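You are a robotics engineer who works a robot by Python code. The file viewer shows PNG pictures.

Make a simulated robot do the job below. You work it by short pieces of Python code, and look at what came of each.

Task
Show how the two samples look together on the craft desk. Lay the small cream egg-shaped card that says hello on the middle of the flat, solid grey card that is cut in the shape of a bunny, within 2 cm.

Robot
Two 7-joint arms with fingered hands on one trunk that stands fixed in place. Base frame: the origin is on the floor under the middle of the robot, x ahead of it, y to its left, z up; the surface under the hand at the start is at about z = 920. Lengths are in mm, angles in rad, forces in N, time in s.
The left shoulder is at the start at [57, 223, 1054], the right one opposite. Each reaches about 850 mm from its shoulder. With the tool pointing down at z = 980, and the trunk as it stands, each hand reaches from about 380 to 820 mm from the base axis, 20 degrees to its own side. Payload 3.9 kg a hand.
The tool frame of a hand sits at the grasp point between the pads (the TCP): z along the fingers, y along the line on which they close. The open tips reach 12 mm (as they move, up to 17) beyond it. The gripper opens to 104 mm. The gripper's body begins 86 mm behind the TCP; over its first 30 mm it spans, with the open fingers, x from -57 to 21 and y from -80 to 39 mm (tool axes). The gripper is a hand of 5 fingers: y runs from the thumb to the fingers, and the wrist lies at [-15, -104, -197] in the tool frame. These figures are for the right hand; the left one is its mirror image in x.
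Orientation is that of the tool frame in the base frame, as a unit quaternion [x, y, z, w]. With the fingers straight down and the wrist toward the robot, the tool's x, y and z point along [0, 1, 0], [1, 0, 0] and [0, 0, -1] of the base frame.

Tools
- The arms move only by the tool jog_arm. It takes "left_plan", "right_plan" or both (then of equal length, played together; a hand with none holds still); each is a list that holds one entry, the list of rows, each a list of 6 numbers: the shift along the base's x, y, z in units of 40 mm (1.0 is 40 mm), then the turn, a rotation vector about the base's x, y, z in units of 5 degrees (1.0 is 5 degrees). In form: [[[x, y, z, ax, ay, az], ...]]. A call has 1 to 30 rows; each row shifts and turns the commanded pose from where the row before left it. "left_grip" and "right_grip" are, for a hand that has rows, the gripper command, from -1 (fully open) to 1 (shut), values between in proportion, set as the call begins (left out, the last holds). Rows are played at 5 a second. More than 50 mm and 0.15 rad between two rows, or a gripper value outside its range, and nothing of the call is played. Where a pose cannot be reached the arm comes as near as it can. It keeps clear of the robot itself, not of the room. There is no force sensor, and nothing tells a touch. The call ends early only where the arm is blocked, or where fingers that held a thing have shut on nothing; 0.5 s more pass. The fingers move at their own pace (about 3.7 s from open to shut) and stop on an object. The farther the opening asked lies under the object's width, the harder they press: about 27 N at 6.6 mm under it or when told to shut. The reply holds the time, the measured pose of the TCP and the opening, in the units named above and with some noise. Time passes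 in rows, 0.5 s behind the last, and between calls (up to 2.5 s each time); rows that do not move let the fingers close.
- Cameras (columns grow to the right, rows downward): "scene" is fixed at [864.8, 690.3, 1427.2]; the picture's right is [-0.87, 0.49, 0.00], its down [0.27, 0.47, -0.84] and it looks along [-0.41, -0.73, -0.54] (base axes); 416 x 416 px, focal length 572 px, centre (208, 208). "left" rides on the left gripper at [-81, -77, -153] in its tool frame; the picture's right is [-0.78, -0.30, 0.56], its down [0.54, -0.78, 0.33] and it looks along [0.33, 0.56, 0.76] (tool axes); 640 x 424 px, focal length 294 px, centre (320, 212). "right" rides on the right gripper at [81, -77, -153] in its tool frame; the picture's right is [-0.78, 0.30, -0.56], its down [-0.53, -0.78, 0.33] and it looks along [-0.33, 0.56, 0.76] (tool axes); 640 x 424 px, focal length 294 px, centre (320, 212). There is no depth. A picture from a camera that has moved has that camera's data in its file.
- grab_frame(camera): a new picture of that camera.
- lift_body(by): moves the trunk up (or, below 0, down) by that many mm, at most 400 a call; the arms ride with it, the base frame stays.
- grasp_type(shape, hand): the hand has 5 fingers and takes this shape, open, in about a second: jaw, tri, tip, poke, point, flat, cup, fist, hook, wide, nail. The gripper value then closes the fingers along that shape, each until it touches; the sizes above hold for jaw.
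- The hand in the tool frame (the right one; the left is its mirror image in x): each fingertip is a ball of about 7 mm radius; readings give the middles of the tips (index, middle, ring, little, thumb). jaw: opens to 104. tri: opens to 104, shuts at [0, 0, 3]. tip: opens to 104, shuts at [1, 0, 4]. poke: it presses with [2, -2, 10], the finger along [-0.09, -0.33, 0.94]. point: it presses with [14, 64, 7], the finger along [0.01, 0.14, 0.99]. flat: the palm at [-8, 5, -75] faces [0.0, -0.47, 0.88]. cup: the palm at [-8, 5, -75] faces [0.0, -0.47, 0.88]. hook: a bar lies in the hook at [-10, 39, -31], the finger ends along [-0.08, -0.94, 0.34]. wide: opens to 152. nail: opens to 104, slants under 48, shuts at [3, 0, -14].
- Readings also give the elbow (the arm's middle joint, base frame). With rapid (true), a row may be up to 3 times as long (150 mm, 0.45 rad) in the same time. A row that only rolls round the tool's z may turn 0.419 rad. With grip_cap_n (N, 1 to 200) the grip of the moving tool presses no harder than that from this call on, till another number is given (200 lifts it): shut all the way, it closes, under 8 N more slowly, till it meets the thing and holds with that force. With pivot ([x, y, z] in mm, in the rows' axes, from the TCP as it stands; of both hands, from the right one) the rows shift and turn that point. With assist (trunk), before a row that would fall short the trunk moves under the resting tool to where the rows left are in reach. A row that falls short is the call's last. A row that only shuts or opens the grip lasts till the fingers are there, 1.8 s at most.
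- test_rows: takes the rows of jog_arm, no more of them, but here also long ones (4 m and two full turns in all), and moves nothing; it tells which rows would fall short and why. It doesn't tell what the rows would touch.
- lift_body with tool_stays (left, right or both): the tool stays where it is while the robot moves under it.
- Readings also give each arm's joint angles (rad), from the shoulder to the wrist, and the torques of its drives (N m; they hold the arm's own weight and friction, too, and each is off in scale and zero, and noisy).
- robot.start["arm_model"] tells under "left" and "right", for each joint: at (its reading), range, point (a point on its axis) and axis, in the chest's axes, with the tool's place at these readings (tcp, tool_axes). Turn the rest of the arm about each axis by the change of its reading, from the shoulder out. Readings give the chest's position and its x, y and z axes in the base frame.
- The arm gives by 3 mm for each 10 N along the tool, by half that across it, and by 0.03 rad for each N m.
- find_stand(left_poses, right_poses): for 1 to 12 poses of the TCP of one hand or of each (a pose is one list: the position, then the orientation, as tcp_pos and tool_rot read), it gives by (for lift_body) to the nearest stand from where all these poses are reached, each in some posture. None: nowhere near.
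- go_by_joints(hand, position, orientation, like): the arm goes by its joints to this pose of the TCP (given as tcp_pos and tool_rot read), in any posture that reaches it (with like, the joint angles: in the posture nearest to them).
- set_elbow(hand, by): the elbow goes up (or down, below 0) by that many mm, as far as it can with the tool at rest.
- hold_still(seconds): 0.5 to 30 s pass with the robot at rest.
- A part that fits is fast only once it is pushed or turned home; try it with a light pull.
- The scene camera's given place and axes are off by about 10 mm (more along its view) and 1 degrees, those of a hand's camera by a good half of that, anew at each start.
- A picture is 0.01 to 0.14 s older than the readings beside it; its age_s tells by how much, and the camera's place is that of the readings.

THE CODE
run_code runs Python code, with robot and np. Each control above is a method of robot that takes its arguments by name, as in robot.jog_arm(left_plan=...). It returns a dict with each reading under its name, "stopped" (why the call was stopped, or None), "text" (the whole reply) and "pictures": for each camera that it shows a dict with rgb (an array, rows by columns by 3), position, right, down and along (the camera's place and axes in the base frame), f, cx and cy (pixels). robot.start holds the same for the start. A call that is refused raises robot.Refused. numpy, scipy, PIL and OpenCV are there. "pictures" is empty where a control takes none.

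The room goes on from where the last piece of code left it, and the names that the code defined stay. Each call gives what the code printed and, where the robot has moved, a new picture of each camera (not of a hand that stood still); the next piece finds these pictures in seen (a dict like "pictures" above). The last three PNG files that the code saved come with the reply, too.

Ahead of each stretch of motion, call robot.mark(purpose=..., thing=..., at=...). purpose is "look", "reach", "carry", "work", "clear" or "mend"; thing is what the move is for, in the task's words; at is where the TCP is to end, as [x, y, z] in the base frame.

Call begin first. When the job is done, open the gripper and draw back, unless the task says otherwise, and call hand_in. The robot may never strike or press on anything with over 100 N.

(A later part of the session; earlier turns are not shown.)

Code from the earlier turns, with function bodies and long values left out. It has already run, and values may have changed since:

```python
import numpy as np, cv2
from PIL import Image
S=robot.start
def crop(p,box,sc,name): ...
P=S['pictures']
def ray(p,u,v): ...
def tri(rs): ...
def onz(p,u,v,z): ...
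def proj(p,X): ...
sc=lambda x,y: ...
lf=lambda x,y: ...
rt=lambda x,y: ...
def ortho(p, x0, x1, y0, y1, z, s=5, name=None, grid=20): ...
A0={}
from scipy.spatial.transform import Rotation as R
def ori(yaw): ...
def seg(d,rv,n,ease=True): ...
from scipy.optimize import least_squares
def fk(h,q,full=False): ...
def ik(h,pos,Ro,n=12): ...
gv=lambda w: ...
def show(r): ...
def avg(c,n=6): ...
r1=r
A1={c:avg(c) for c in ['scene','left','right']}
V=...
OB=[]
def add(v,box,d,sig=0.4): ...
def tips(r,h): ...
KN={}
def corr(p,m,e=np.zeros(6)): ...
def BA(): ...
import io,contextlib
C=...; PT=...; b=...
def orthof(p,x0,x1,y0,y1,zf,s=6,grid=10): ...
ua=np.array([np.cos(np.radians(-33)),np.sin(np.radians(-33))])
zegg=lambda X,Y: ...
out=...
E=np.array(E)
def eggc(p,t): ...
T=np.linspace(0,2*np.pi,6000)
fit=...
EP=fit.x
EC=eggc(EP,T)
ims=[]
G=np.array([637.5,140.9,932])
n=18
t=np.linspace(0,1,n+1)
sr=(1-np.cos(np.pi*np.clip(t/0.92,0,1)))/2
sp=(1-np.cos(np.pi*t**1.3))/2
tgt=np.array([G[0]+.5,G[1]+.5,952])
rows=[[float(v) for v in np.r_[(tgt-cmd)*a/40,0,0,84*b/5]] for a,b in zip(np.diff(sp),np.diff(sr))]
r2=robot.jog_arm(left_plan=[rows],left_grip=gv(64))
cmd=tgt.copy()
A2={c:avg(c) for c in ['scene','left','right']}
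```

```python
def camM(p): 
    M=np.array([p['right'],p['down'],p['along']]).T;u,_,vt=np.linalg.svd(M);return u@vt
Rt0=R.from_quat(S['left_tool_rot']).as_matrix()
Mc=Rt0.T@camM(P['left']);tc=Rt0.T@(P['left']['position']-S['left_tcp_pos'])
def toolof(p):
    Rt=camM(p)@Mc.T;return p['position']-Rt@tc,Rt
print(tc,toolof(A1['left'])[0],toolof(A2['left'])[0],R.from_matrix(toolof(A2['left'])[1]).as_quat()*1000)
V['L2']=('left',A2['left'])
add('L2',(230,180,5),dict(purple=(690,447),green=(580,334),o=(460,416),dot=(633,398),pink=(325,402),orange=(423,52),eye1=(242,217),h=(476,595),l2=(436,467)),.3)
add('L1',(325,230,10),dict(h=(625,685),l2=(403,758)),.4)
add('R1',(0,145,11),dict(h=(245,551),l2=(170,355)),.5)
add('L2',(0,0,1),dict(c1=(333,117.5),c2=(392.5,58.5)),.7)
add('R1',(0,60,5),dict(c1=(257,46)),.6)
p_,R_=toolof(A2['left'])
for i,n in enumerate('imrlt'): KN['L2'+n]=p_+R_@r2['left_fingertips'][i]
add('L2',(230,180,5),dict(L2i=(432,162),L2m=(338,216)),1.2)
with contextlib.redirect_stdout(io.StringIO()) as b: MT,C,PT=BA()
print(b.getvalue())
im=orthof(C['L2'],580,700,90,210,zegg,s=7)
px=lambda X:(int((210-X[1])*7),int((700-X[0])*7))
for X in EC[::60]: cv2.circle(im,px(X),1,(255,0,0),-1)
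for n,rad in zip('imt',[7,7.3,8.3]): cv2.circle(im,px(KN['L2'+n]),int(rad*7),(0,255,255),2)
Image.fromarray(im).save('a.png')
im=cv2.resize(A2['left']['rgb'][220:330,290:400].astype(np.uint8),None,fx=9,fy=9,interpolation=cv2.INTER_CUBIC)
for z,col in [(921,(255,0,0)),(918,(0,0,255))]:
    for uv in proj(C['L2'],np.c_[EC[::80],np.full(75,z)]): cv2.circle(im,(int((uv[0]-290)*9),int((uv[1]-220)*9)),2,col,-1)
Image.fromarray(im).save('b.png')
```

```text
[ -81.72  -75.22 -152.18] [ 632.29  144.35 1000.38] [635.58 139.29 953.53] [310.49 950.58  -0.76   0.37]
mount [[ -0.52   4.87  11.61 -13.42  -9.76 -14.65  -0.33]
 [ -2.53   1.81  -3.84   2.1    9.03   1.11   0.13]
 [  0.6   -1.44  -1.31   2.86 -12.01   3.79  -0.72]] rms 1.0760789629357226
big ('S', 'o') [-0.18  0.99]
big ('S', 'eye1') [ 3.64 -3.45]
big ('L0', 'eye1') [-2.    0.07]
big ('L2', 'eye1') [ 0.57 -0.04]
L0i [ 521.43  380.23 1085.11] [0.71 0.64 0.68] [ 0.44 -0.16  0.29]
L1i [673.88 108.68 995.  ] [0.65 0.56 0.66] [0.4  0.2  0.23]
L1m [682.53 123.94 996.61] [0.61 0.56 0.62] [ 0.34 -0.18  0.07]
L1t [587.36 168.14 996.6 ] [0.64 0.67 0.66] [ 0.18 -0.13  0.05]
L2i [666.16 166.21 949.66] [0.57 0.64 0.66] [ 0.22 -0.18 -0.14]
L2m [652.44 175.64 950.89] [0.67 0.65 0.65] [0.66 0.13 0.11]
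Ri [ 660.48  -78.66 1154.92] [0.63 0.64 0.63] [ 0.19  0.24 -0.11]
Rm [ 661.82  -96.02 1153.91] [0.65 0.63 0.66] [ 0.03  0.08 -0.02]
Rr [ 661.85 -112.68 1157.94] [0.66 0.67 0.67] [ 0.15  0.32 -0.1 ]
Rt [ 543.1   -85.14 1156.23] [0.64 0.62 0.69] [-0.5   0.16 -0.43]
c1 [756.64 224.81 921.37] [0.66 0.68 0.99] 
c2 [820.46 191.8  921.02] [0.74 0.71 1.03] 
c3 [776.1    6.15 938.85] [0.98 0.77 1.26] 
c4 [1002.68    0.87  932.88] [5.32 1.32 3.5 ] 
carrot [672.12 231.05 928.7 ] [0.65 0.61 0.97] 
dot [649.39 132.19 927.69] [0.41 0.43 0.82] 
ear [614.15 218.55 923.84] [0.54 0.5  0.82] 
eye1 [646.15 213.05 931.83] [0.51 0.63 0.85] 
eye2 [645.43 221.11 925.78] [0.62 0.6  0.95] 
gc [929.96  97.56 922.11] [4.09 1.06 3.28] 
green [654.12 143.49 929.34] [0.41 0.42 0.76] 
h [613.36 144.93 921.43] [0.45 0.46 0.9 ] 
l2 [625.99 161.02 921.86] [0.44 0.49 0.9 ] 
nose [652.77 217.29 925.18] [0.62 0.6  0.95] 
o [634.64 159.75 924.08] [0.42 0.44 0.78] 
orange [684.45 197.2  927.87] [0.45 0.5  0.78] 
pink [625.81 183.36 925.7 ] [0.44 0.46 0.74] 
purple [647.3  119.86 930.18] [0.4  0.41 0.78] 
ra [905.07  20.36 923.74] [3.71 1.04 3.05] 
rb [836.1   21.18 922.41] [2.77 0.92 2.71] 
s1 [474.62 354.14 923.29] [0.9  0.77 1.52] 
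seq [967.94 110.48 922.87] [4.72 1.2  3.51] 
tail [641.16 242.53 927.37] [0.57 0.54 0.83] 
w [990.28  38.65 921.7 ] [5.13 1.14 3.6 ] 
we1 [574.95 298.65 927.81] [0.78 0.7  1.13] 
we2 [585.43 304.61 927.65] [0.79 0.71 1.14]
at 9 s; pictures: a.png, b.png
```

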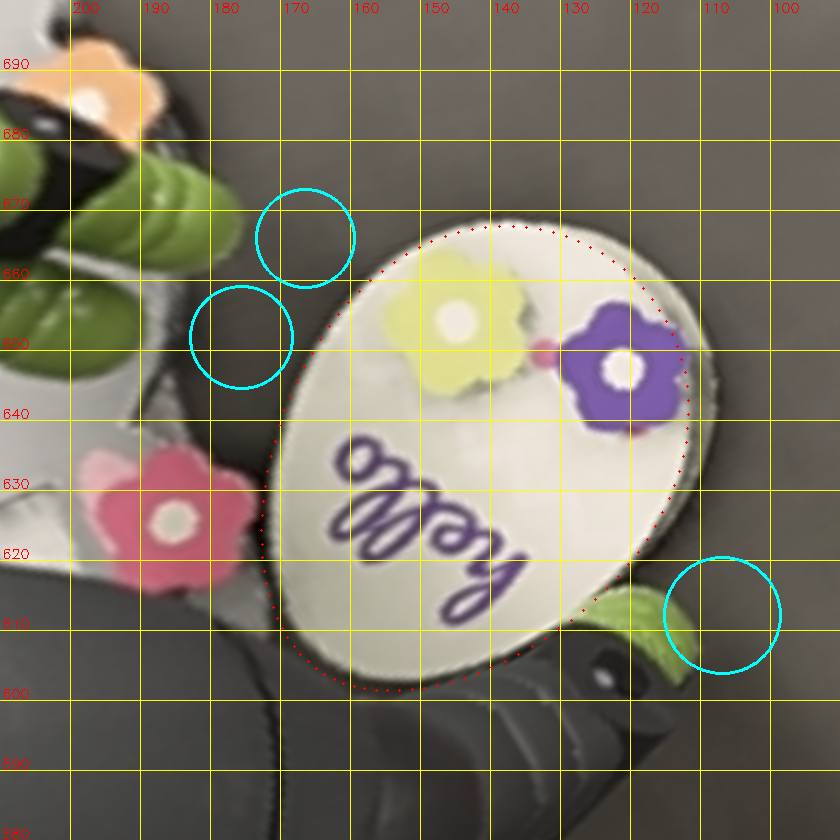

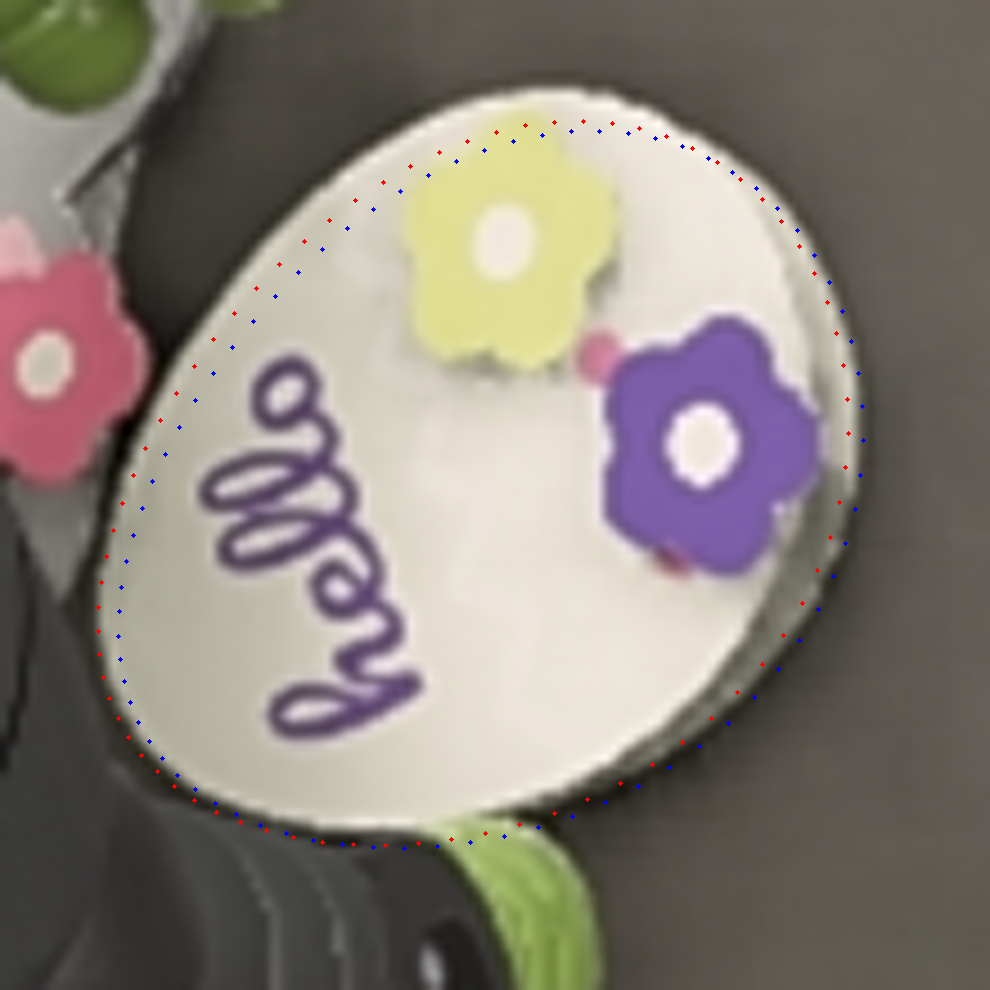

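```python
OB[:]=[(o[0],'eye2')+o[2:] if o[:2]==('L2','eye1') else o for o in OB]
for rr,p in [(S,A0['left']),(r1,A1['left']),(r2,A2['left'])]:
    Rt=R.from_quat(rr['left_tool_rot']).as_matrix()
    print(Rt.T@(p['position']-rr['left_tcp_pos']),(Rt.T@camM(p)).T.ravel()*100, 'tcp from cam',p['position']-Rt@[-81,-77,-153],rr['left_tcp_pos'])
Rt=R.from_quat(S['right_tool_rot']).as_matrix();print(Rt.T@(A0['right']['position']-S['right_tcp_pos']))
print(seen['left']['position'],A2['left']['position'],r2['pictures'].keys())
for i,n in enumerate('imrlt'): KN['L2'+n]=tips(r2,'left')[i]
with contextlib.redirect_stdout(io.StringIO()) as b: MT,C,PT=BA()
print(b.getvalue())
```

```text
[ -81.72  -75.22 -152.18] [-77.62 -29.67  55.63  53.57 -77.57  33.37  33.25  55.71  76.1 ] tcp from cam [ 465.08  385.58 1087.68] [463.3, 386.3, 1088.5]
[ -79.79  -76.45 -153.09] [-77.47 -30.    55.67  53.76 -77.6   32.98  33.3   55.47  76.25] tcp from cam [633.78 142.48 999.68] [632.7, 141.7, 999.6]
[ -81.55  -76.17 -152.89] [-77.54 -29.87  55.63  53.69 -77.56  33.19  33.24  55.61  76.18] tcp from cam [637.33 140.45 952.79] [636.4, 140.1, 952.9]
[  81.    -77.83 -151.28]
[ 657.1   30.6 1105.9] [ 657.1   30.6 1105.9] dict_keys([])
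mount [[ -2.73   7.52  11.02 -10.3   -6.87 -13.26  -0.28]
 [ -2.04   1.8   -4.21   2.75   6.66   1.98   0.33]
 [  0.57  -1.22  -1.51   3.63 -11.57   4.33  -0.83]] rms 0.38361044750165935
big ('S', 'o') [-0.07  0.85]
L0i [ 521.45  380.22 1085.12] [0.71 0.64 0.69] [ 0.45 -0.18  0.29]
L1i [673.92 108.66 995.03] [0.66 0.56 0.66] [0.43 0.18 0.26]
L1m [682.62 123.94 996.59] [0.62 0.56 0.61] [ 0.43 -0.18  0.05]
L1t [587.43 168.17 996.52] [0.65 0.67 0.65] [ 0.24 -0.1  -0.03]
L2i [666.74 167.03 949.06] [0.57 0.64 0.66] [ 0.01 -0.21 -0.18]
L2m [653.   176.47 950.33] [0.61 0.64 0.65] [0.43 0.14 0.13]
Ri [ 660.44  -78.68 1154.97] [0.63 0.63 0.63] [ 0.15  0.22 -0.07]
Rm [ 661.81  -96.04 1153.92] [0.65 0.63 0.66] [ 0.03  0.06 -0.01]
Rr [ 661.84 -112.7  1157.95] [0.66 0.66 0.66] [ 0.14  0.3  -0.08]
Rt [ 542.98  -85.13 1156.29] [0.66 0.62 0.68] [-0.62  0.17 -0.38]
c1 [757.04 225.02 921.44] [0.66 0.68 0.98] 
c2 [820.85 191.93 921.13] [0.74 0.71 1.03] 
c3 [776.05   6.18 939.23] [0.98 0.76 1.24] 
c4 [1002.16    0.89  933.98] [5.31 1.31 3.47] 
carrot [672.66 231.04 928.35] [0.63 0.61 0.97] 
dot [649.52 132.29 927.7 ] [0.41 0.42 0.81] 
ear [614.44 218.72 923.66] [0.53 0.49 0.81] 
eye1 [650.24 209.62 924.76] [0.61 0.6  0.94] 
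eye2 [645.79 221.   925.3 ] [0.49 0.52 0.78] 
gc [929.59  97.48 923.14] [4.08 1.05 3.24] 
green [654.29 143.61 929.35] [0.4  0.42 0.76] 
h [613.45 145.   921.62] [0.45 0.46 0.89] 
l2 [626.1  161.09 922.08] [0.44 0.48 0.89] 
nose [653.23 217.27 924.84] [0.61 0.6  0.94] 
o [634.78 159.87 924.16] [0.42 0.43 0.77] 
orange [684.71 197.4  927.92] [0.44 0.49 0.77] 
pink [625.95 183.54 925.78] [0.44 0.45 0.74] 
purple [647.44 119.94 930.14] [0.4  0.4  0.78] 
ra [904.86  20.37 924.55] [3.7  1.04 3.03] 
rb [836.04  21.19 923.  ] [2.77 0.92 2.7 ] 
s1 [475.04 354.4  922.39] [0.9  0.77 1.5 ] 
seq [967.4  110.37 924.06] [4.7  1.2  3.47] 
tail [641.57 242.74 927.2 ] [0.56 0.54 0.83] 
w [989.77  38.63 922.84] [5.12 1.14 3.56] 
we1 [575.53 298.73 927.18] [0.77 0.7  1.11] 
we2 [586.06 304.7  927.03] [0.78 0.71 1.12]
at 9 s; pictures: none, as the robot has not moved
```

```python
robot.mark(purpose='reach',thing='cream egg-shaped hello card',at=[638,140,930])
d=np.array([1.6,-0.6,-22.6])
r3=robot.jog_arm(left_plan=[seg(d,[0,0,0],6)]);show(r3);cmd=cmd+d;print(cmd)
A3={c:avg(c) for c in ['scene','left']}
print(tips(r3,'left'))
crop(A3['left'],(230,170,430,380),5,'a.png')
crop(A3['scene'],(110,210,230,330),9,'b.png')
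```

```text
stopped None
time 10.2
left_tcp_pos [636.8, 139.9, 931.6]
left_tool_rot [0.31, 0.951, 0.001, 0.001]
left_finger_gap 63.8
left_fingertips [[-8.5, 39.8, 3.7], [8.3, 38.8, 2.7], [25.4, -7.6, -55.0], [35.9, -7.4, -62.2], [-0.2, -40.1, 2.5]]
left_joint angles [1.854, 0.297, -1.517, 1.255, 1.012, -1.862, 1.77]
left_joint torques [18.29, 0.41, 4.76, -0.28, -0.48, -0.16, 0.14]
left_elbow [374.0, 300.7, 1091.9]
chest position [19.6, 0.1, 1059.7]
[639.6 140.8 929.4]
[[667.13 167.05 928.01]
 [652.97 176.14 928.99]
 [611.66 148.66 986.55]
 [603.28 155.   993.74]
 [613.34 107.39 929.  ]]
at 10 s; pictures: scene, left, a.png, b.png
```

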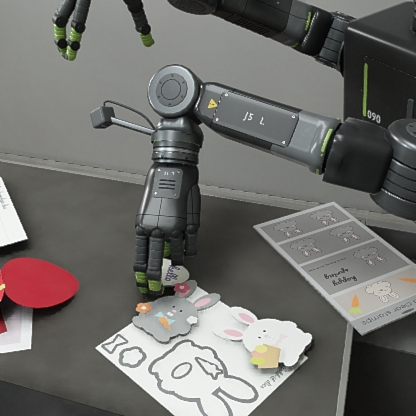

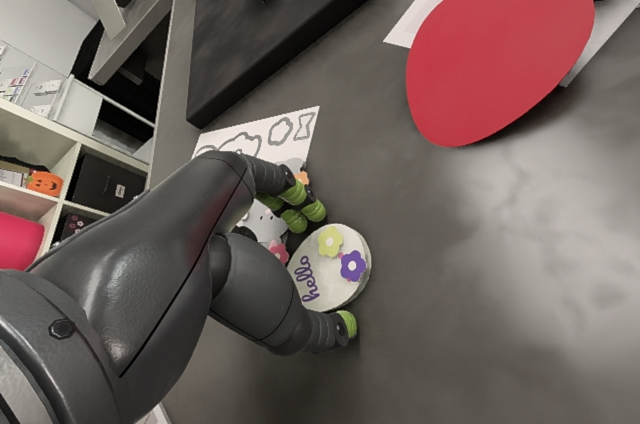

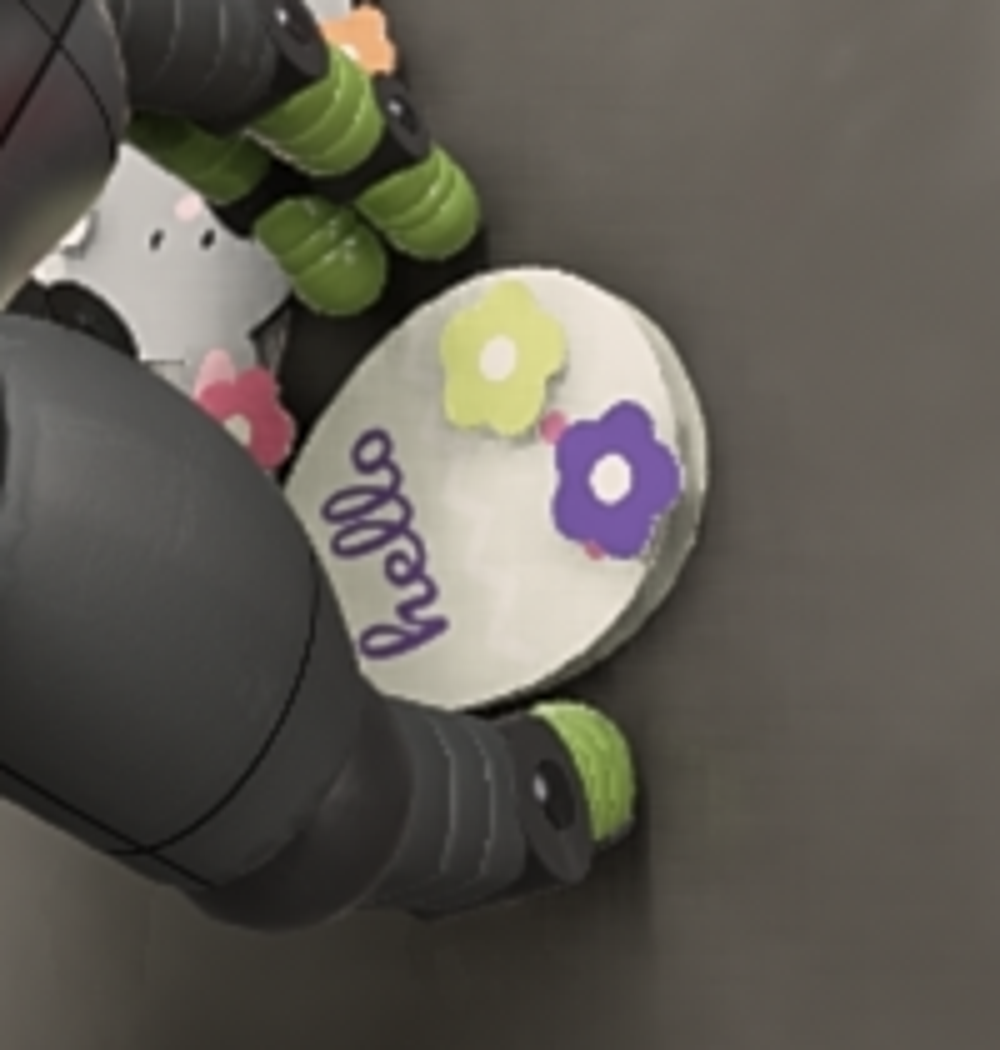

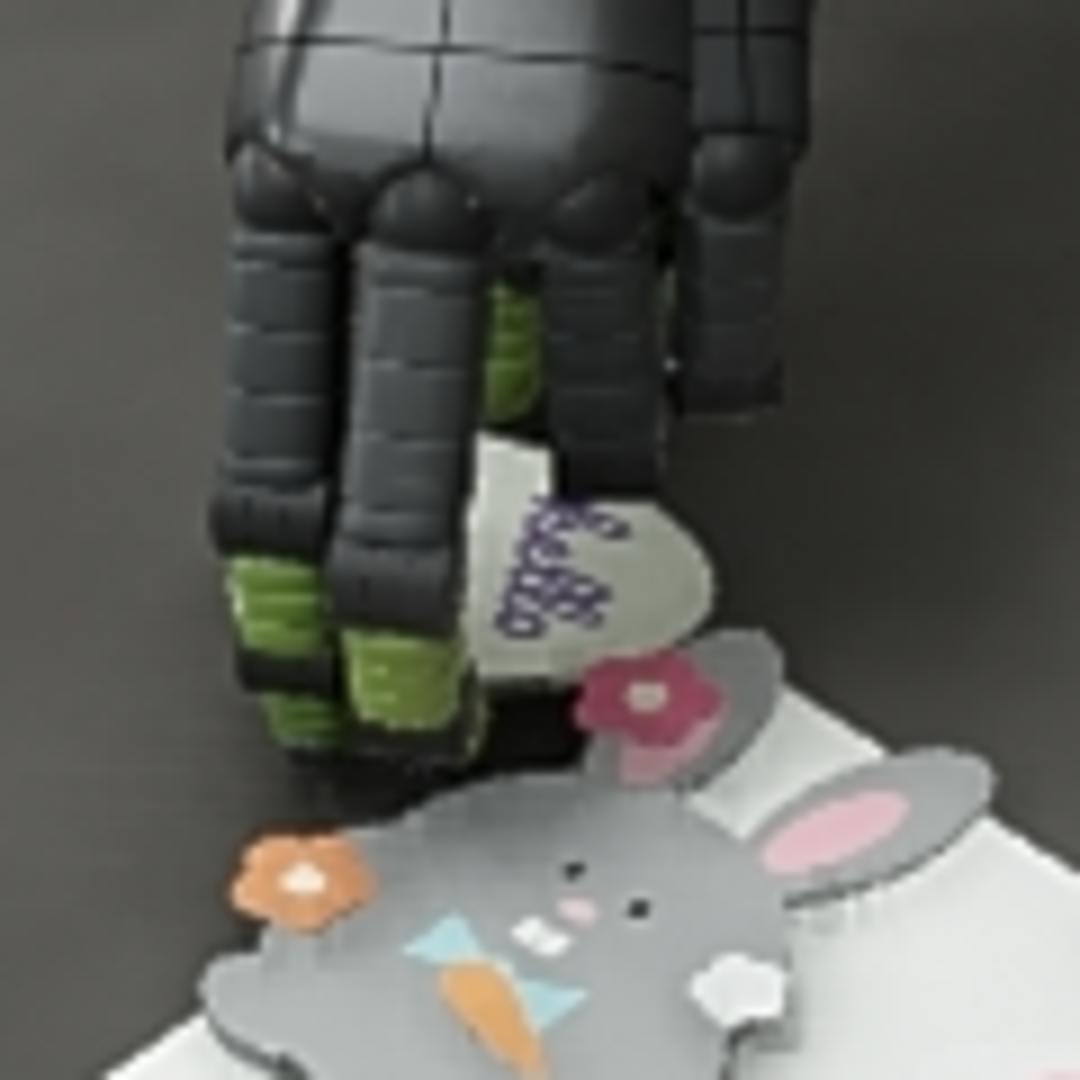

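```python
V['L3']=('left',A3['left'])
add('L3',(230,170,5),dict(purple=(610,479),green=(498,358),o=(372,451),dot=(553,427),eye1=(208,239),eye2=(156,239),h=(384,641),l2=(346,505)),.3)
with contextlib.redirect_stdout(io.StringIO()) as b: MT,C,PT=BA()
print(b.getvalue()[:260]);print({k:PT[k] for k in ['o','h','l2','dot','green','purple','c1','c2']})
print(C['L3']['position']-C['L2']['position'],A3['left']['position']-A2['left']['position'])
d=np.abs(A3['left']['rgb']-A2['left']['rgb'])[160:360,240:380]
def gm(p,box):
    a=p['rgb'][box[1]:box[3],box[0]:box[2]];m=((a[...,1]-a[...,2])/(a[...,1]+10)>0.25);y,x=np.nonzero(m);return x.mean()+box[0],y.mean()+box[1],m.sum()
for box in [(330,305,365,345),(275,175,335,240)]: print(gm(A2['left'],box),gm(A3['left'],box))
im=orthof(C['L3'],580,700,90,210,lambda X,Y:X*0+920,s=7)
for X in EC[::60]: cv2.circle(im,px(X+[1,0]),1,(255,0,0),-1)
for X,rad in zip(tips(r3,'left')[[0,1,4]],[7,7.3,8.3]): cv2.circle(im,px(X),int(rad*7),(0,255,255),2)
Image.fromarray(im).save('a.png')
```

```text
mount [[ -2.52   7.19  11.82 -10.41  -7.13 -13.99  -0.3 ]
 [ -1.84   1.62  -4.13   2.45   6.89   2.13   0.17]
 [  0.64  -1.28  -1.5    3.3  -11.93   3.91  -0.74]] rms 0.40176278117338
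big ('S', 'o') [-0.02  0.77]
L0i [ 521.45  380.16 1085.09] [0.71 0.64 0.68] 
{'o': array([634.44, 159.69, 924.41]), 'h': array([613.13, 144.77, 922.06]), 'l2': array([625.72, 160.81, 922.61]), 'dot': array([649.39, 132.2 , 927.75]), 'green': array([654.1 , 143.52, 929.53]), 'purple': array([647.26, 119.85, 930.28]), 'c1': array([756.66, 224.85, 921.6 ]), 'c2': array([820.42, 191.8 , 921.25])}
[  1.41  -0.57 -20.33] [  0.7  -0.4 -19.9]
(np.float64(348.90301003344484), np.float64(322.52842809364546), np.int64(299)) (np.float64(348.4927536231884), np.float64(321.28115942028984), np.int64(345))
(np.float64(299.3280346820809), np.float64(206.27962427745666), np.int64(1384)) (np.float64(301.8176027793862), np.float64(209.5848291835553), np.int64(1727))
at 10 s; pictures: a.png
```

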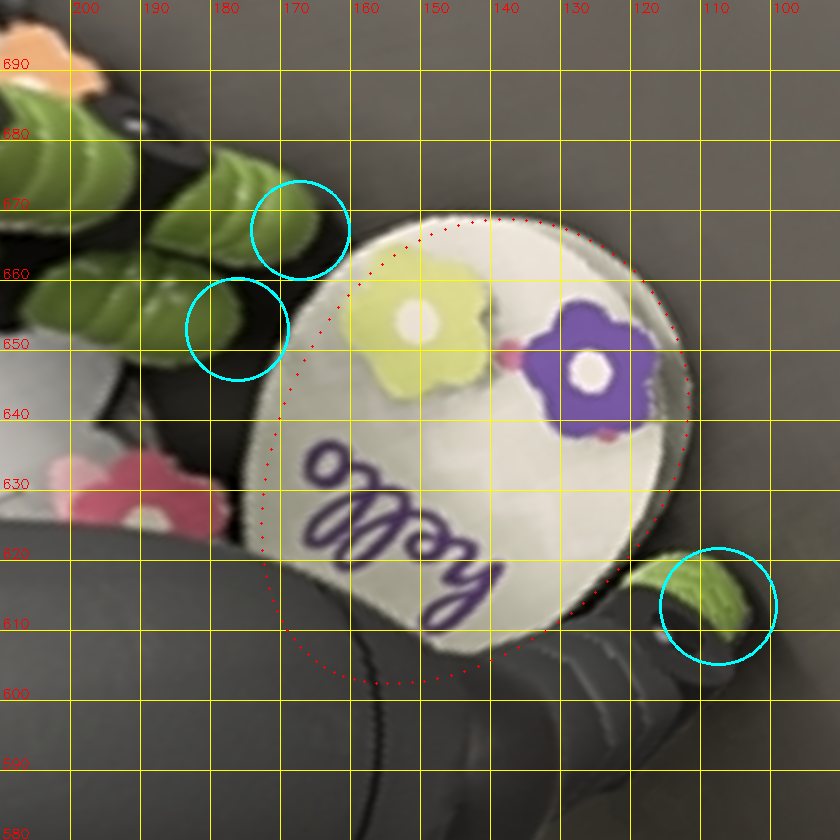

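```python
robot.mark(purpose='reach',thing='cream egg-shaped hello card',at=[637,140,931])
d=np.array([0,0,-0.7])
r4=robot.jog_arm(left_plan=[seg(d,[0,0,0],1)+[[0]*6]*3],left_grip=gv(42),grip_cap_n=8);show(r4);cmd=cmd+d;print(cmd)
A4={c:avg(c) for c in ['scene','left']}
print(tips(r4,'left'))
crop(A4['left'],(230,170,430,380),5,'a.png')
crop(A4['scene'],(110,210,230,330),9,'b.png')
```

```text
stopped None
time 12.2
left_tcp_pos [636.8, 139.7, 931.6]
left_tool_rot [0.31, 0.951, 0.0, 0.002]
left_finger_gap 38.7
left_fingertips [[-8.9, 23.6, 3.7], [8.8, 25.3, 4.1], [25.0, -6.8, -60.4], [37.8, -6.6, -65.7], [-0.8, -28.1, 3.3]]
left_joint angles [1.854, 0.297, -1.515, 1.253, 1.012, -1.862, 1.77]
left_joint torques [17.53, 0.49, 4.55, 0.04, -0.12, -0.11, 0.06]
left_elbow [374.0, 300.7, 1091.9]
chest position [19.4, 0.1, 1059.6]
[639.6 140.8 928.7]
[[657.91 153.52 927.96]
 [644.62 165.32 927.5 ]
 [612.37 149.01 991.9 ]
 [602.12 156.73 997.15]
 [620.9  116.52 928.27]]
at 12 s; pictures: scene, left, a.png, b.png
```

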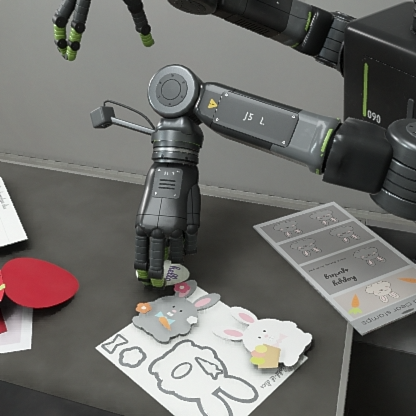

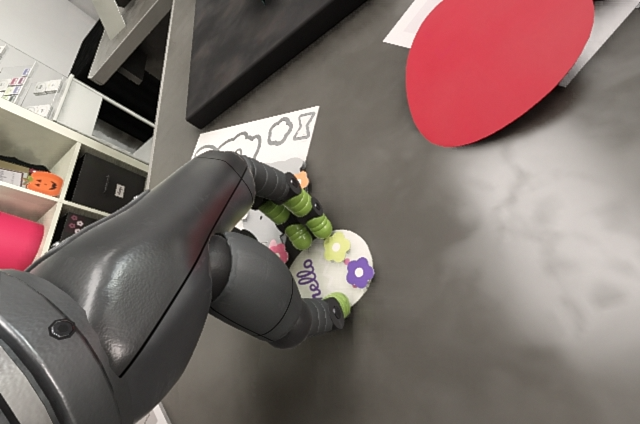

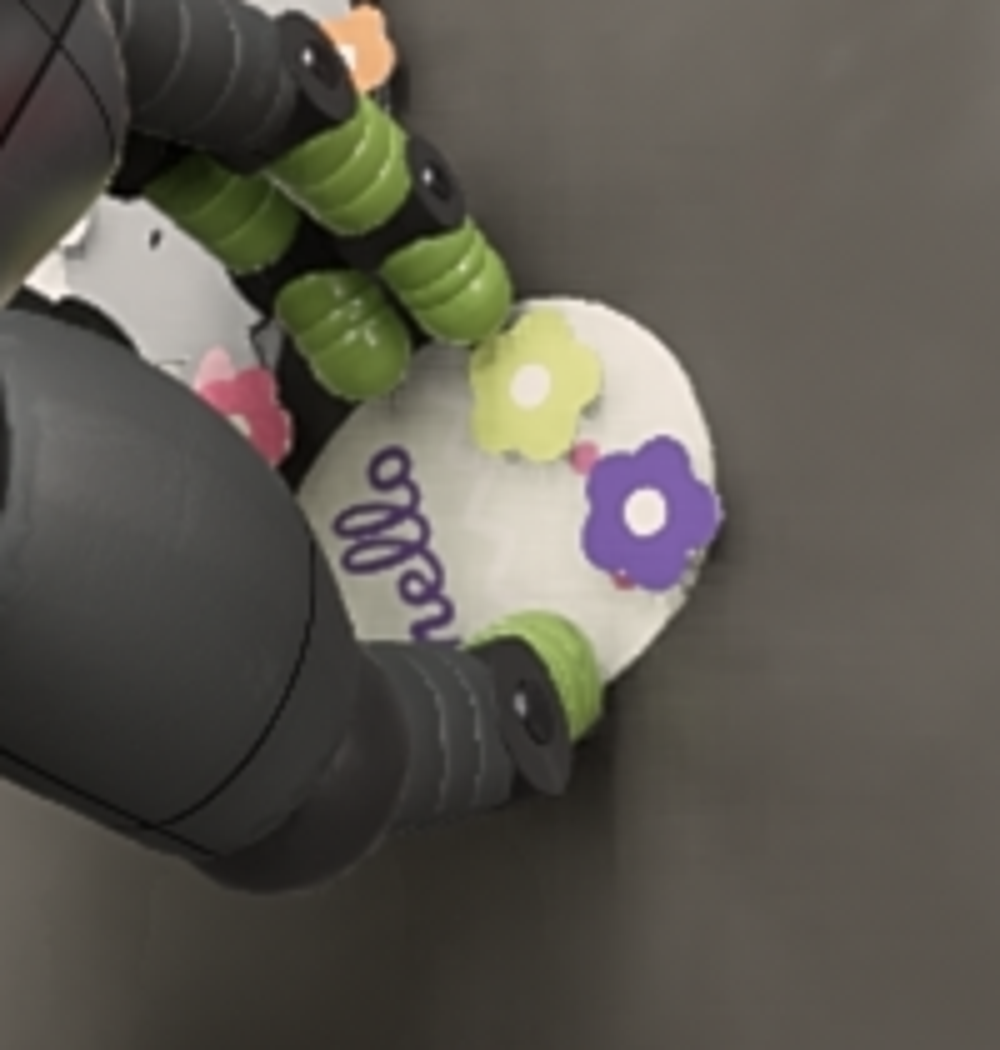

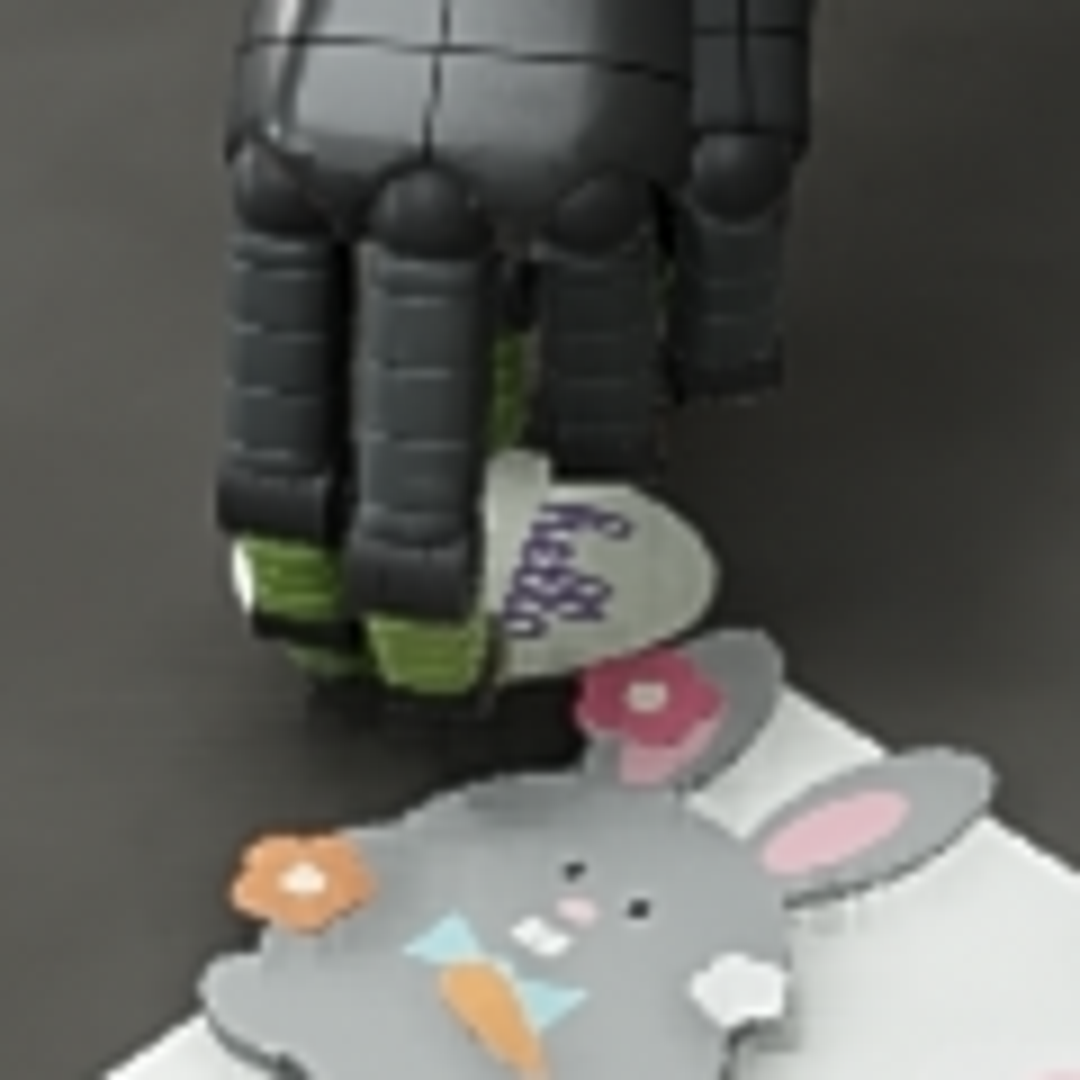

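```python
ob4=dict(purple=(645,511),green=(530,386),o=(390,468),dot=(585,456),l2=(358,521))
ob3=dict(purple=(610,479),green=(498,358),o=(372,451),dot=(553,427),l2=(346,505))
ua=np.array([np.cos(EP[2]),np.sin(EP[2])]);u3=np.r_[ua,0];v3=np.array([-ua[1],ua[0],0])
ec=np.array([634.4,143.4,920.]);hinge=ec-36*u3
X3={k:onz(C['L3'],230+ob3[k][0]/5,170+ob3[k][1]/5,PT[k][2]) for k in ob3}
def mv(x,X):
    Y=hinge+R.from_rotvec(v3*x[3]/100).apply(X-hinge)
    return ec+R.from_rotvec([0,0,x[2]/100]).apply(Y-ec)+[x[0],x[1],0]
def f(x): 
    r=[proj(C['L3'],mv(x,X3[k]))-[230+ob4[k][0]/5,170+ob4[k][1]/5] for k in ob4]
    r.append((proj(C['S'],mv(x,hinge))-proj(C['S'],hinge)-np.array([5,-6])/9)*[1,.5])
    r.append((proj(C['S'],mv(x,PT['h']))-proj(C['S'],PT['h'])-np.array([3,0])/9))
    return np.concatenate(r)
s=least_squares(f,np.zeros(4));print(s.x,s.fun)
for k in X3: print(k,(X3[k]-ec)@u3,X3[k],mv(s.x,X3[k]))
print(mv(s.x,PT['h']))
```

```text
[-1.79 -1.93 -2.27 10.66] [-0.05  0.    0.14 -0.27 -0.02  0.15 -0.11  0.07  0.16  0.02 -0.12 -0.09
  0.31  0.1 ]
purple 24.33841949194279 [647.33 119.85 930.28] [645.6  117.18 923.8 ]
green 15.864168970449244 [654.18 143.57 929.53] [652.96 140.76 923.96]
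o -9.692937606725062 [634.26 159.63 924.41] [633.09 157.51 921.59]
dot 18.838905065974213 [649.52 132.16 927.75] [647.87 129.58 921.88]
l2 -17.444701292523547 [625.55 160.85 922.61] [624.3  159.02 920.62]
[611.47 143.25 920.14]
at 12 s; pictures: none, as the robot has not moved
```

```python
robot.mark(purpose='mend',thing='cream egg-shaped hello card',at=[636,139,946])
d=np.array([0,0,16.])
r=robot.jog_arm(left_plan=[seg(d,[0,0,0],4)]);cmd=cmd+d;show(r)
r=robot.grasp_type(shape='nail',hand='left');show(r)
r5=robot.jog_arm(left_plan=[[[0]*6]],left_grip=gv(60));show(r5)
A5={c:avg(c) for c in ['scene','left']}
print(tips(r5,'left'),cmd)
crop(A5['left'],(230,170,430,380),5,'a.png')
crop(A5['scene'],(110,210,230,330),9,'b.png')
```

```text
stopped None
time 13.4
left_tcp_pos [638.5, 139.3, 945.2]
left_tool_rot [0.311, 0.95, 0.001, 0.0]
left_finger_gap 43.1
left_fingertips [[-8.5, 28.1, 3.5], [8.7, 28.3, 4.5], [24.8, -6.2, -54.3], [37.5, -7.5, -62.0], [-0.2, -28.7, 2.5]]
left_joint angles [1.874, 0.291, -1.503, 1.241, 1.019, -1.88, 1.747]
left_joint torques [20.57, 0.97, 5.25, -0.54, -0.68, -0.03, 0.07]
left_elbow [374.2, 295.7, 1099.6]
chest position [19.8, 0.1, 1059.6]
stopped None
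time 14.3
left_tcp_pos [638.6, 139.4, 945.3]
left_tool_rot [0.311, 0.95, 0.0, 0.001]
left_finger_gap 93.8
left_fingertips [[0.3, 54.2, 4.0], [9.1, -4.4, -43.4], [24.8, -6.2, -54.3], [37.5, -7.5, -62.0], [-0.4, -57.1, 1.6]]
left_joint angles [1.874, 0.293, -1.503, 1.241, 1.019, -1.88, 1.749]
left_joint torques [20.23, 0.68, 5.13, -0.37, -0.72, -0.06, 0.12]
left_elbow [374.2, 295.7, 1099.6]
chest position [19.8, 0.1, 1059.6]
stopped None
time 15.7
left_tcp_pos [638.6, 139.4, 945.2]
left_tool_rot [0.311, 0.95, 0.0, 0.001]
left_finger_gap 60.2
left_fingertips [[-0.4, 36.5, -5.2], [8.2, -4.0, -46.6], [24.8, -6.2, -54.3], [36.5, -8.9, -62.7], [-0.4, -37.9, -5.0]]
left_joint angles [1.874, 0.293, -1.503, 1.241, 1.019, -1.88, 1.749]
left_joint torques [19.93, 0.59, 5.13, -0.34, -0.71, -0.08, 0.06]
left_elbow [374.2, 295.7, 1099.6]
chest position [19.8, 0.1, 1059.6]
[[ 660.5   168.6   950.42]
 [ 629.53  141.05  991.78]
 [ 614.83  149.1   999.45]
 [ 603.78  153.85 1007.82]
 [ 616.5   108.6   950.18]] [639.6 140.8 944.7]
at 16 s; pictures: scene, left, a.png, b.png
```

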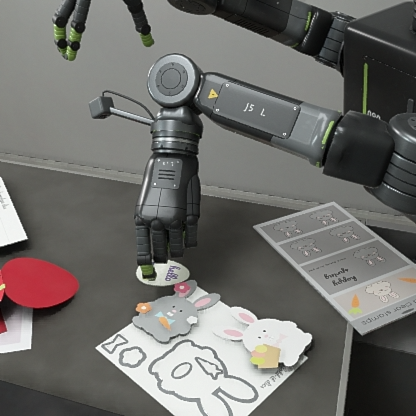

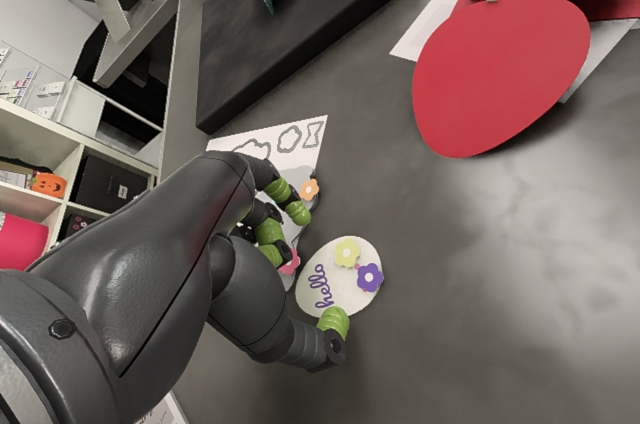

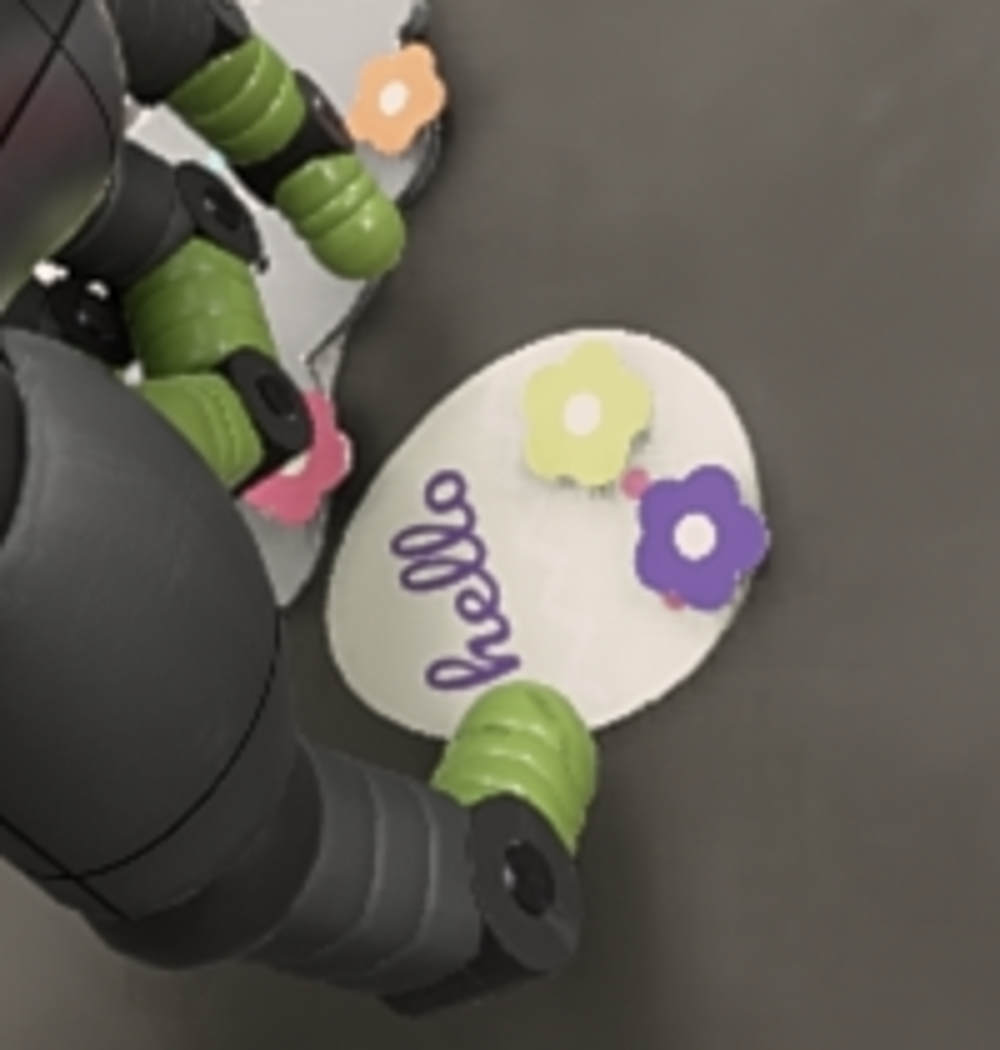

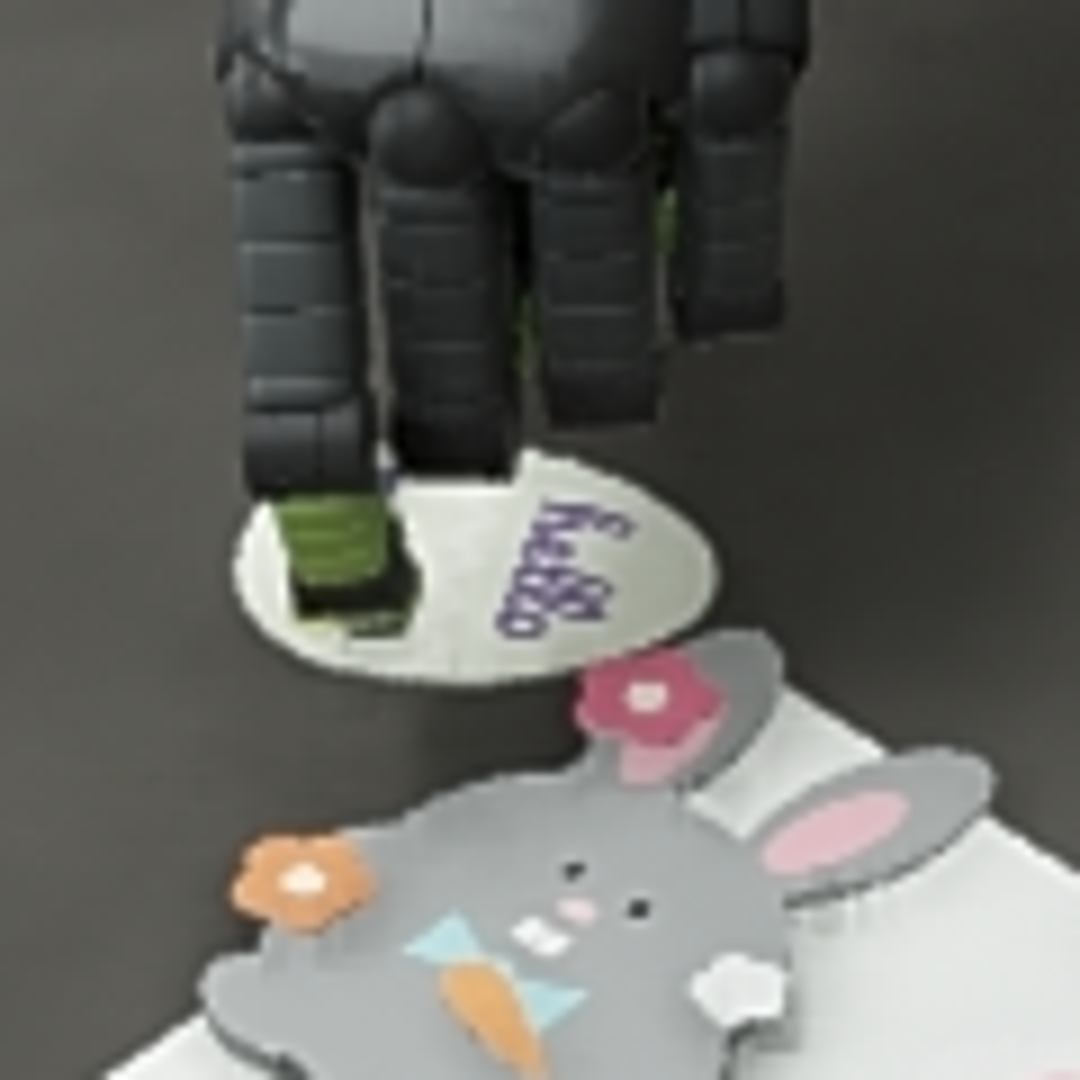

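```python
def eggfit(p,pts,box,z):
    c=corr(p,MT[1]);E=np.array([onz(c,box[0]+x/box[2],box[1]+y/box[2],z) for x,y in pts])
    s=least_squares(lambda q:np.linalg.norm(eggc(np.r_[q,EP[5]],T)[None]-E[:,None,:2],axis=2).min(1),np.r_[E[:,:2].mean(0),EP[2:5]],diff_step=1e-4)
    return s.x,s.fun.max()
e5,err=eggfit(A5['left'],[(600,327),(660,338),(715,380),(748,440),(761,495),(728,622),(680,680),(610,724),(430,738),(380,715),(342,672),(327,610),(340,540),(380,468),(440,400),(520,346)],(230,170,5),921)
print(e5,np.degrees(e5[2]),err)
c5=corr(A5['left'],MT[1])
for k,uv,z in [('purple',(695,536),923.8),('green',(581,415),923.9),('o',(446,491),921)]: print(k,onz(c5,230+uv[0]/5,170+uv[1]/5,z))
print('orange',onz(c5,230+393/5,170+98/5,PT['orange'][2]),PT['orange'])
G=e5[:2]+4*np.array([np.cos(e5[2]),np.sin(e5[2])]);print(G)
```

```text
[632.47 141.71  -0.68  36.17  27.54] -38.98057533138907 0.23483621912470615
purple [644.88 117.08 923.8 ]
green [652.01 140.65 923.9 ]
o [632.74 157.69 921.  ]
orange [684.05 197.29 928.1 ] [684.42 197.24 928.1 ]
[635.58 139.2 ]
at 16 s; pictures: none, as the robot has not moved
```

```python
robot.mark(purpose='reach',thing='cream egg-shaped hello card',at=[636,140,921])
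d=np.array([-2.6,0.4,-17.])
r6=robot.jog_arm(left_plan=[seg(d,[0,0,-2.4],5)],left_grip=gv(47),grip_cap_n=8);show(r6);cmd=cmd+d;yaw=51.6;print(cmd)
A6={c:avg(c) for c in ['scene','left']}
print(tips(r6,'left'))
crop(A6['left'],(230,170,430,380),5,'a.png')
crop(A6['scene'],(110,210,230,330),9,'b.png')
```

```text
stopped None
time 17.1
left_tcp_pos [635.5, 139.4, 930.4]
left_tool_rot [0.328, 0.945, -0.001, 0.0]
left_finger_gap 47.0
left_fingertips [[-1.1, 31.8, -13.8], [8.2, -4.0, -46.6], [24.8, -6.2, -54.3], [36.5, -8.9, -62.7], [-0.6, -31.0, -14.9]]
left_joint angles [1.845, 0.314, -1.506, 1.288, 1.004, -1.855, 1.751]
left_joint torques [19.19, 1.27, 5.44, 0.12, -0.73, -0.03, 0.14]
left_elbow [373.9, 305.3, 1089.7]
chest position [19.8, 0.1, 1059.6]
[637.  141.2 927.7]
[[656.07 163.71 944.14]
 [626.62 141.43 977.  ]
 [612.23 150.   984.7 ]
 [601.38 155.15 993.09]
 [616.77 114.72 945.36]]
at 17 s; pictures: scene, left, a.png, b.png
```

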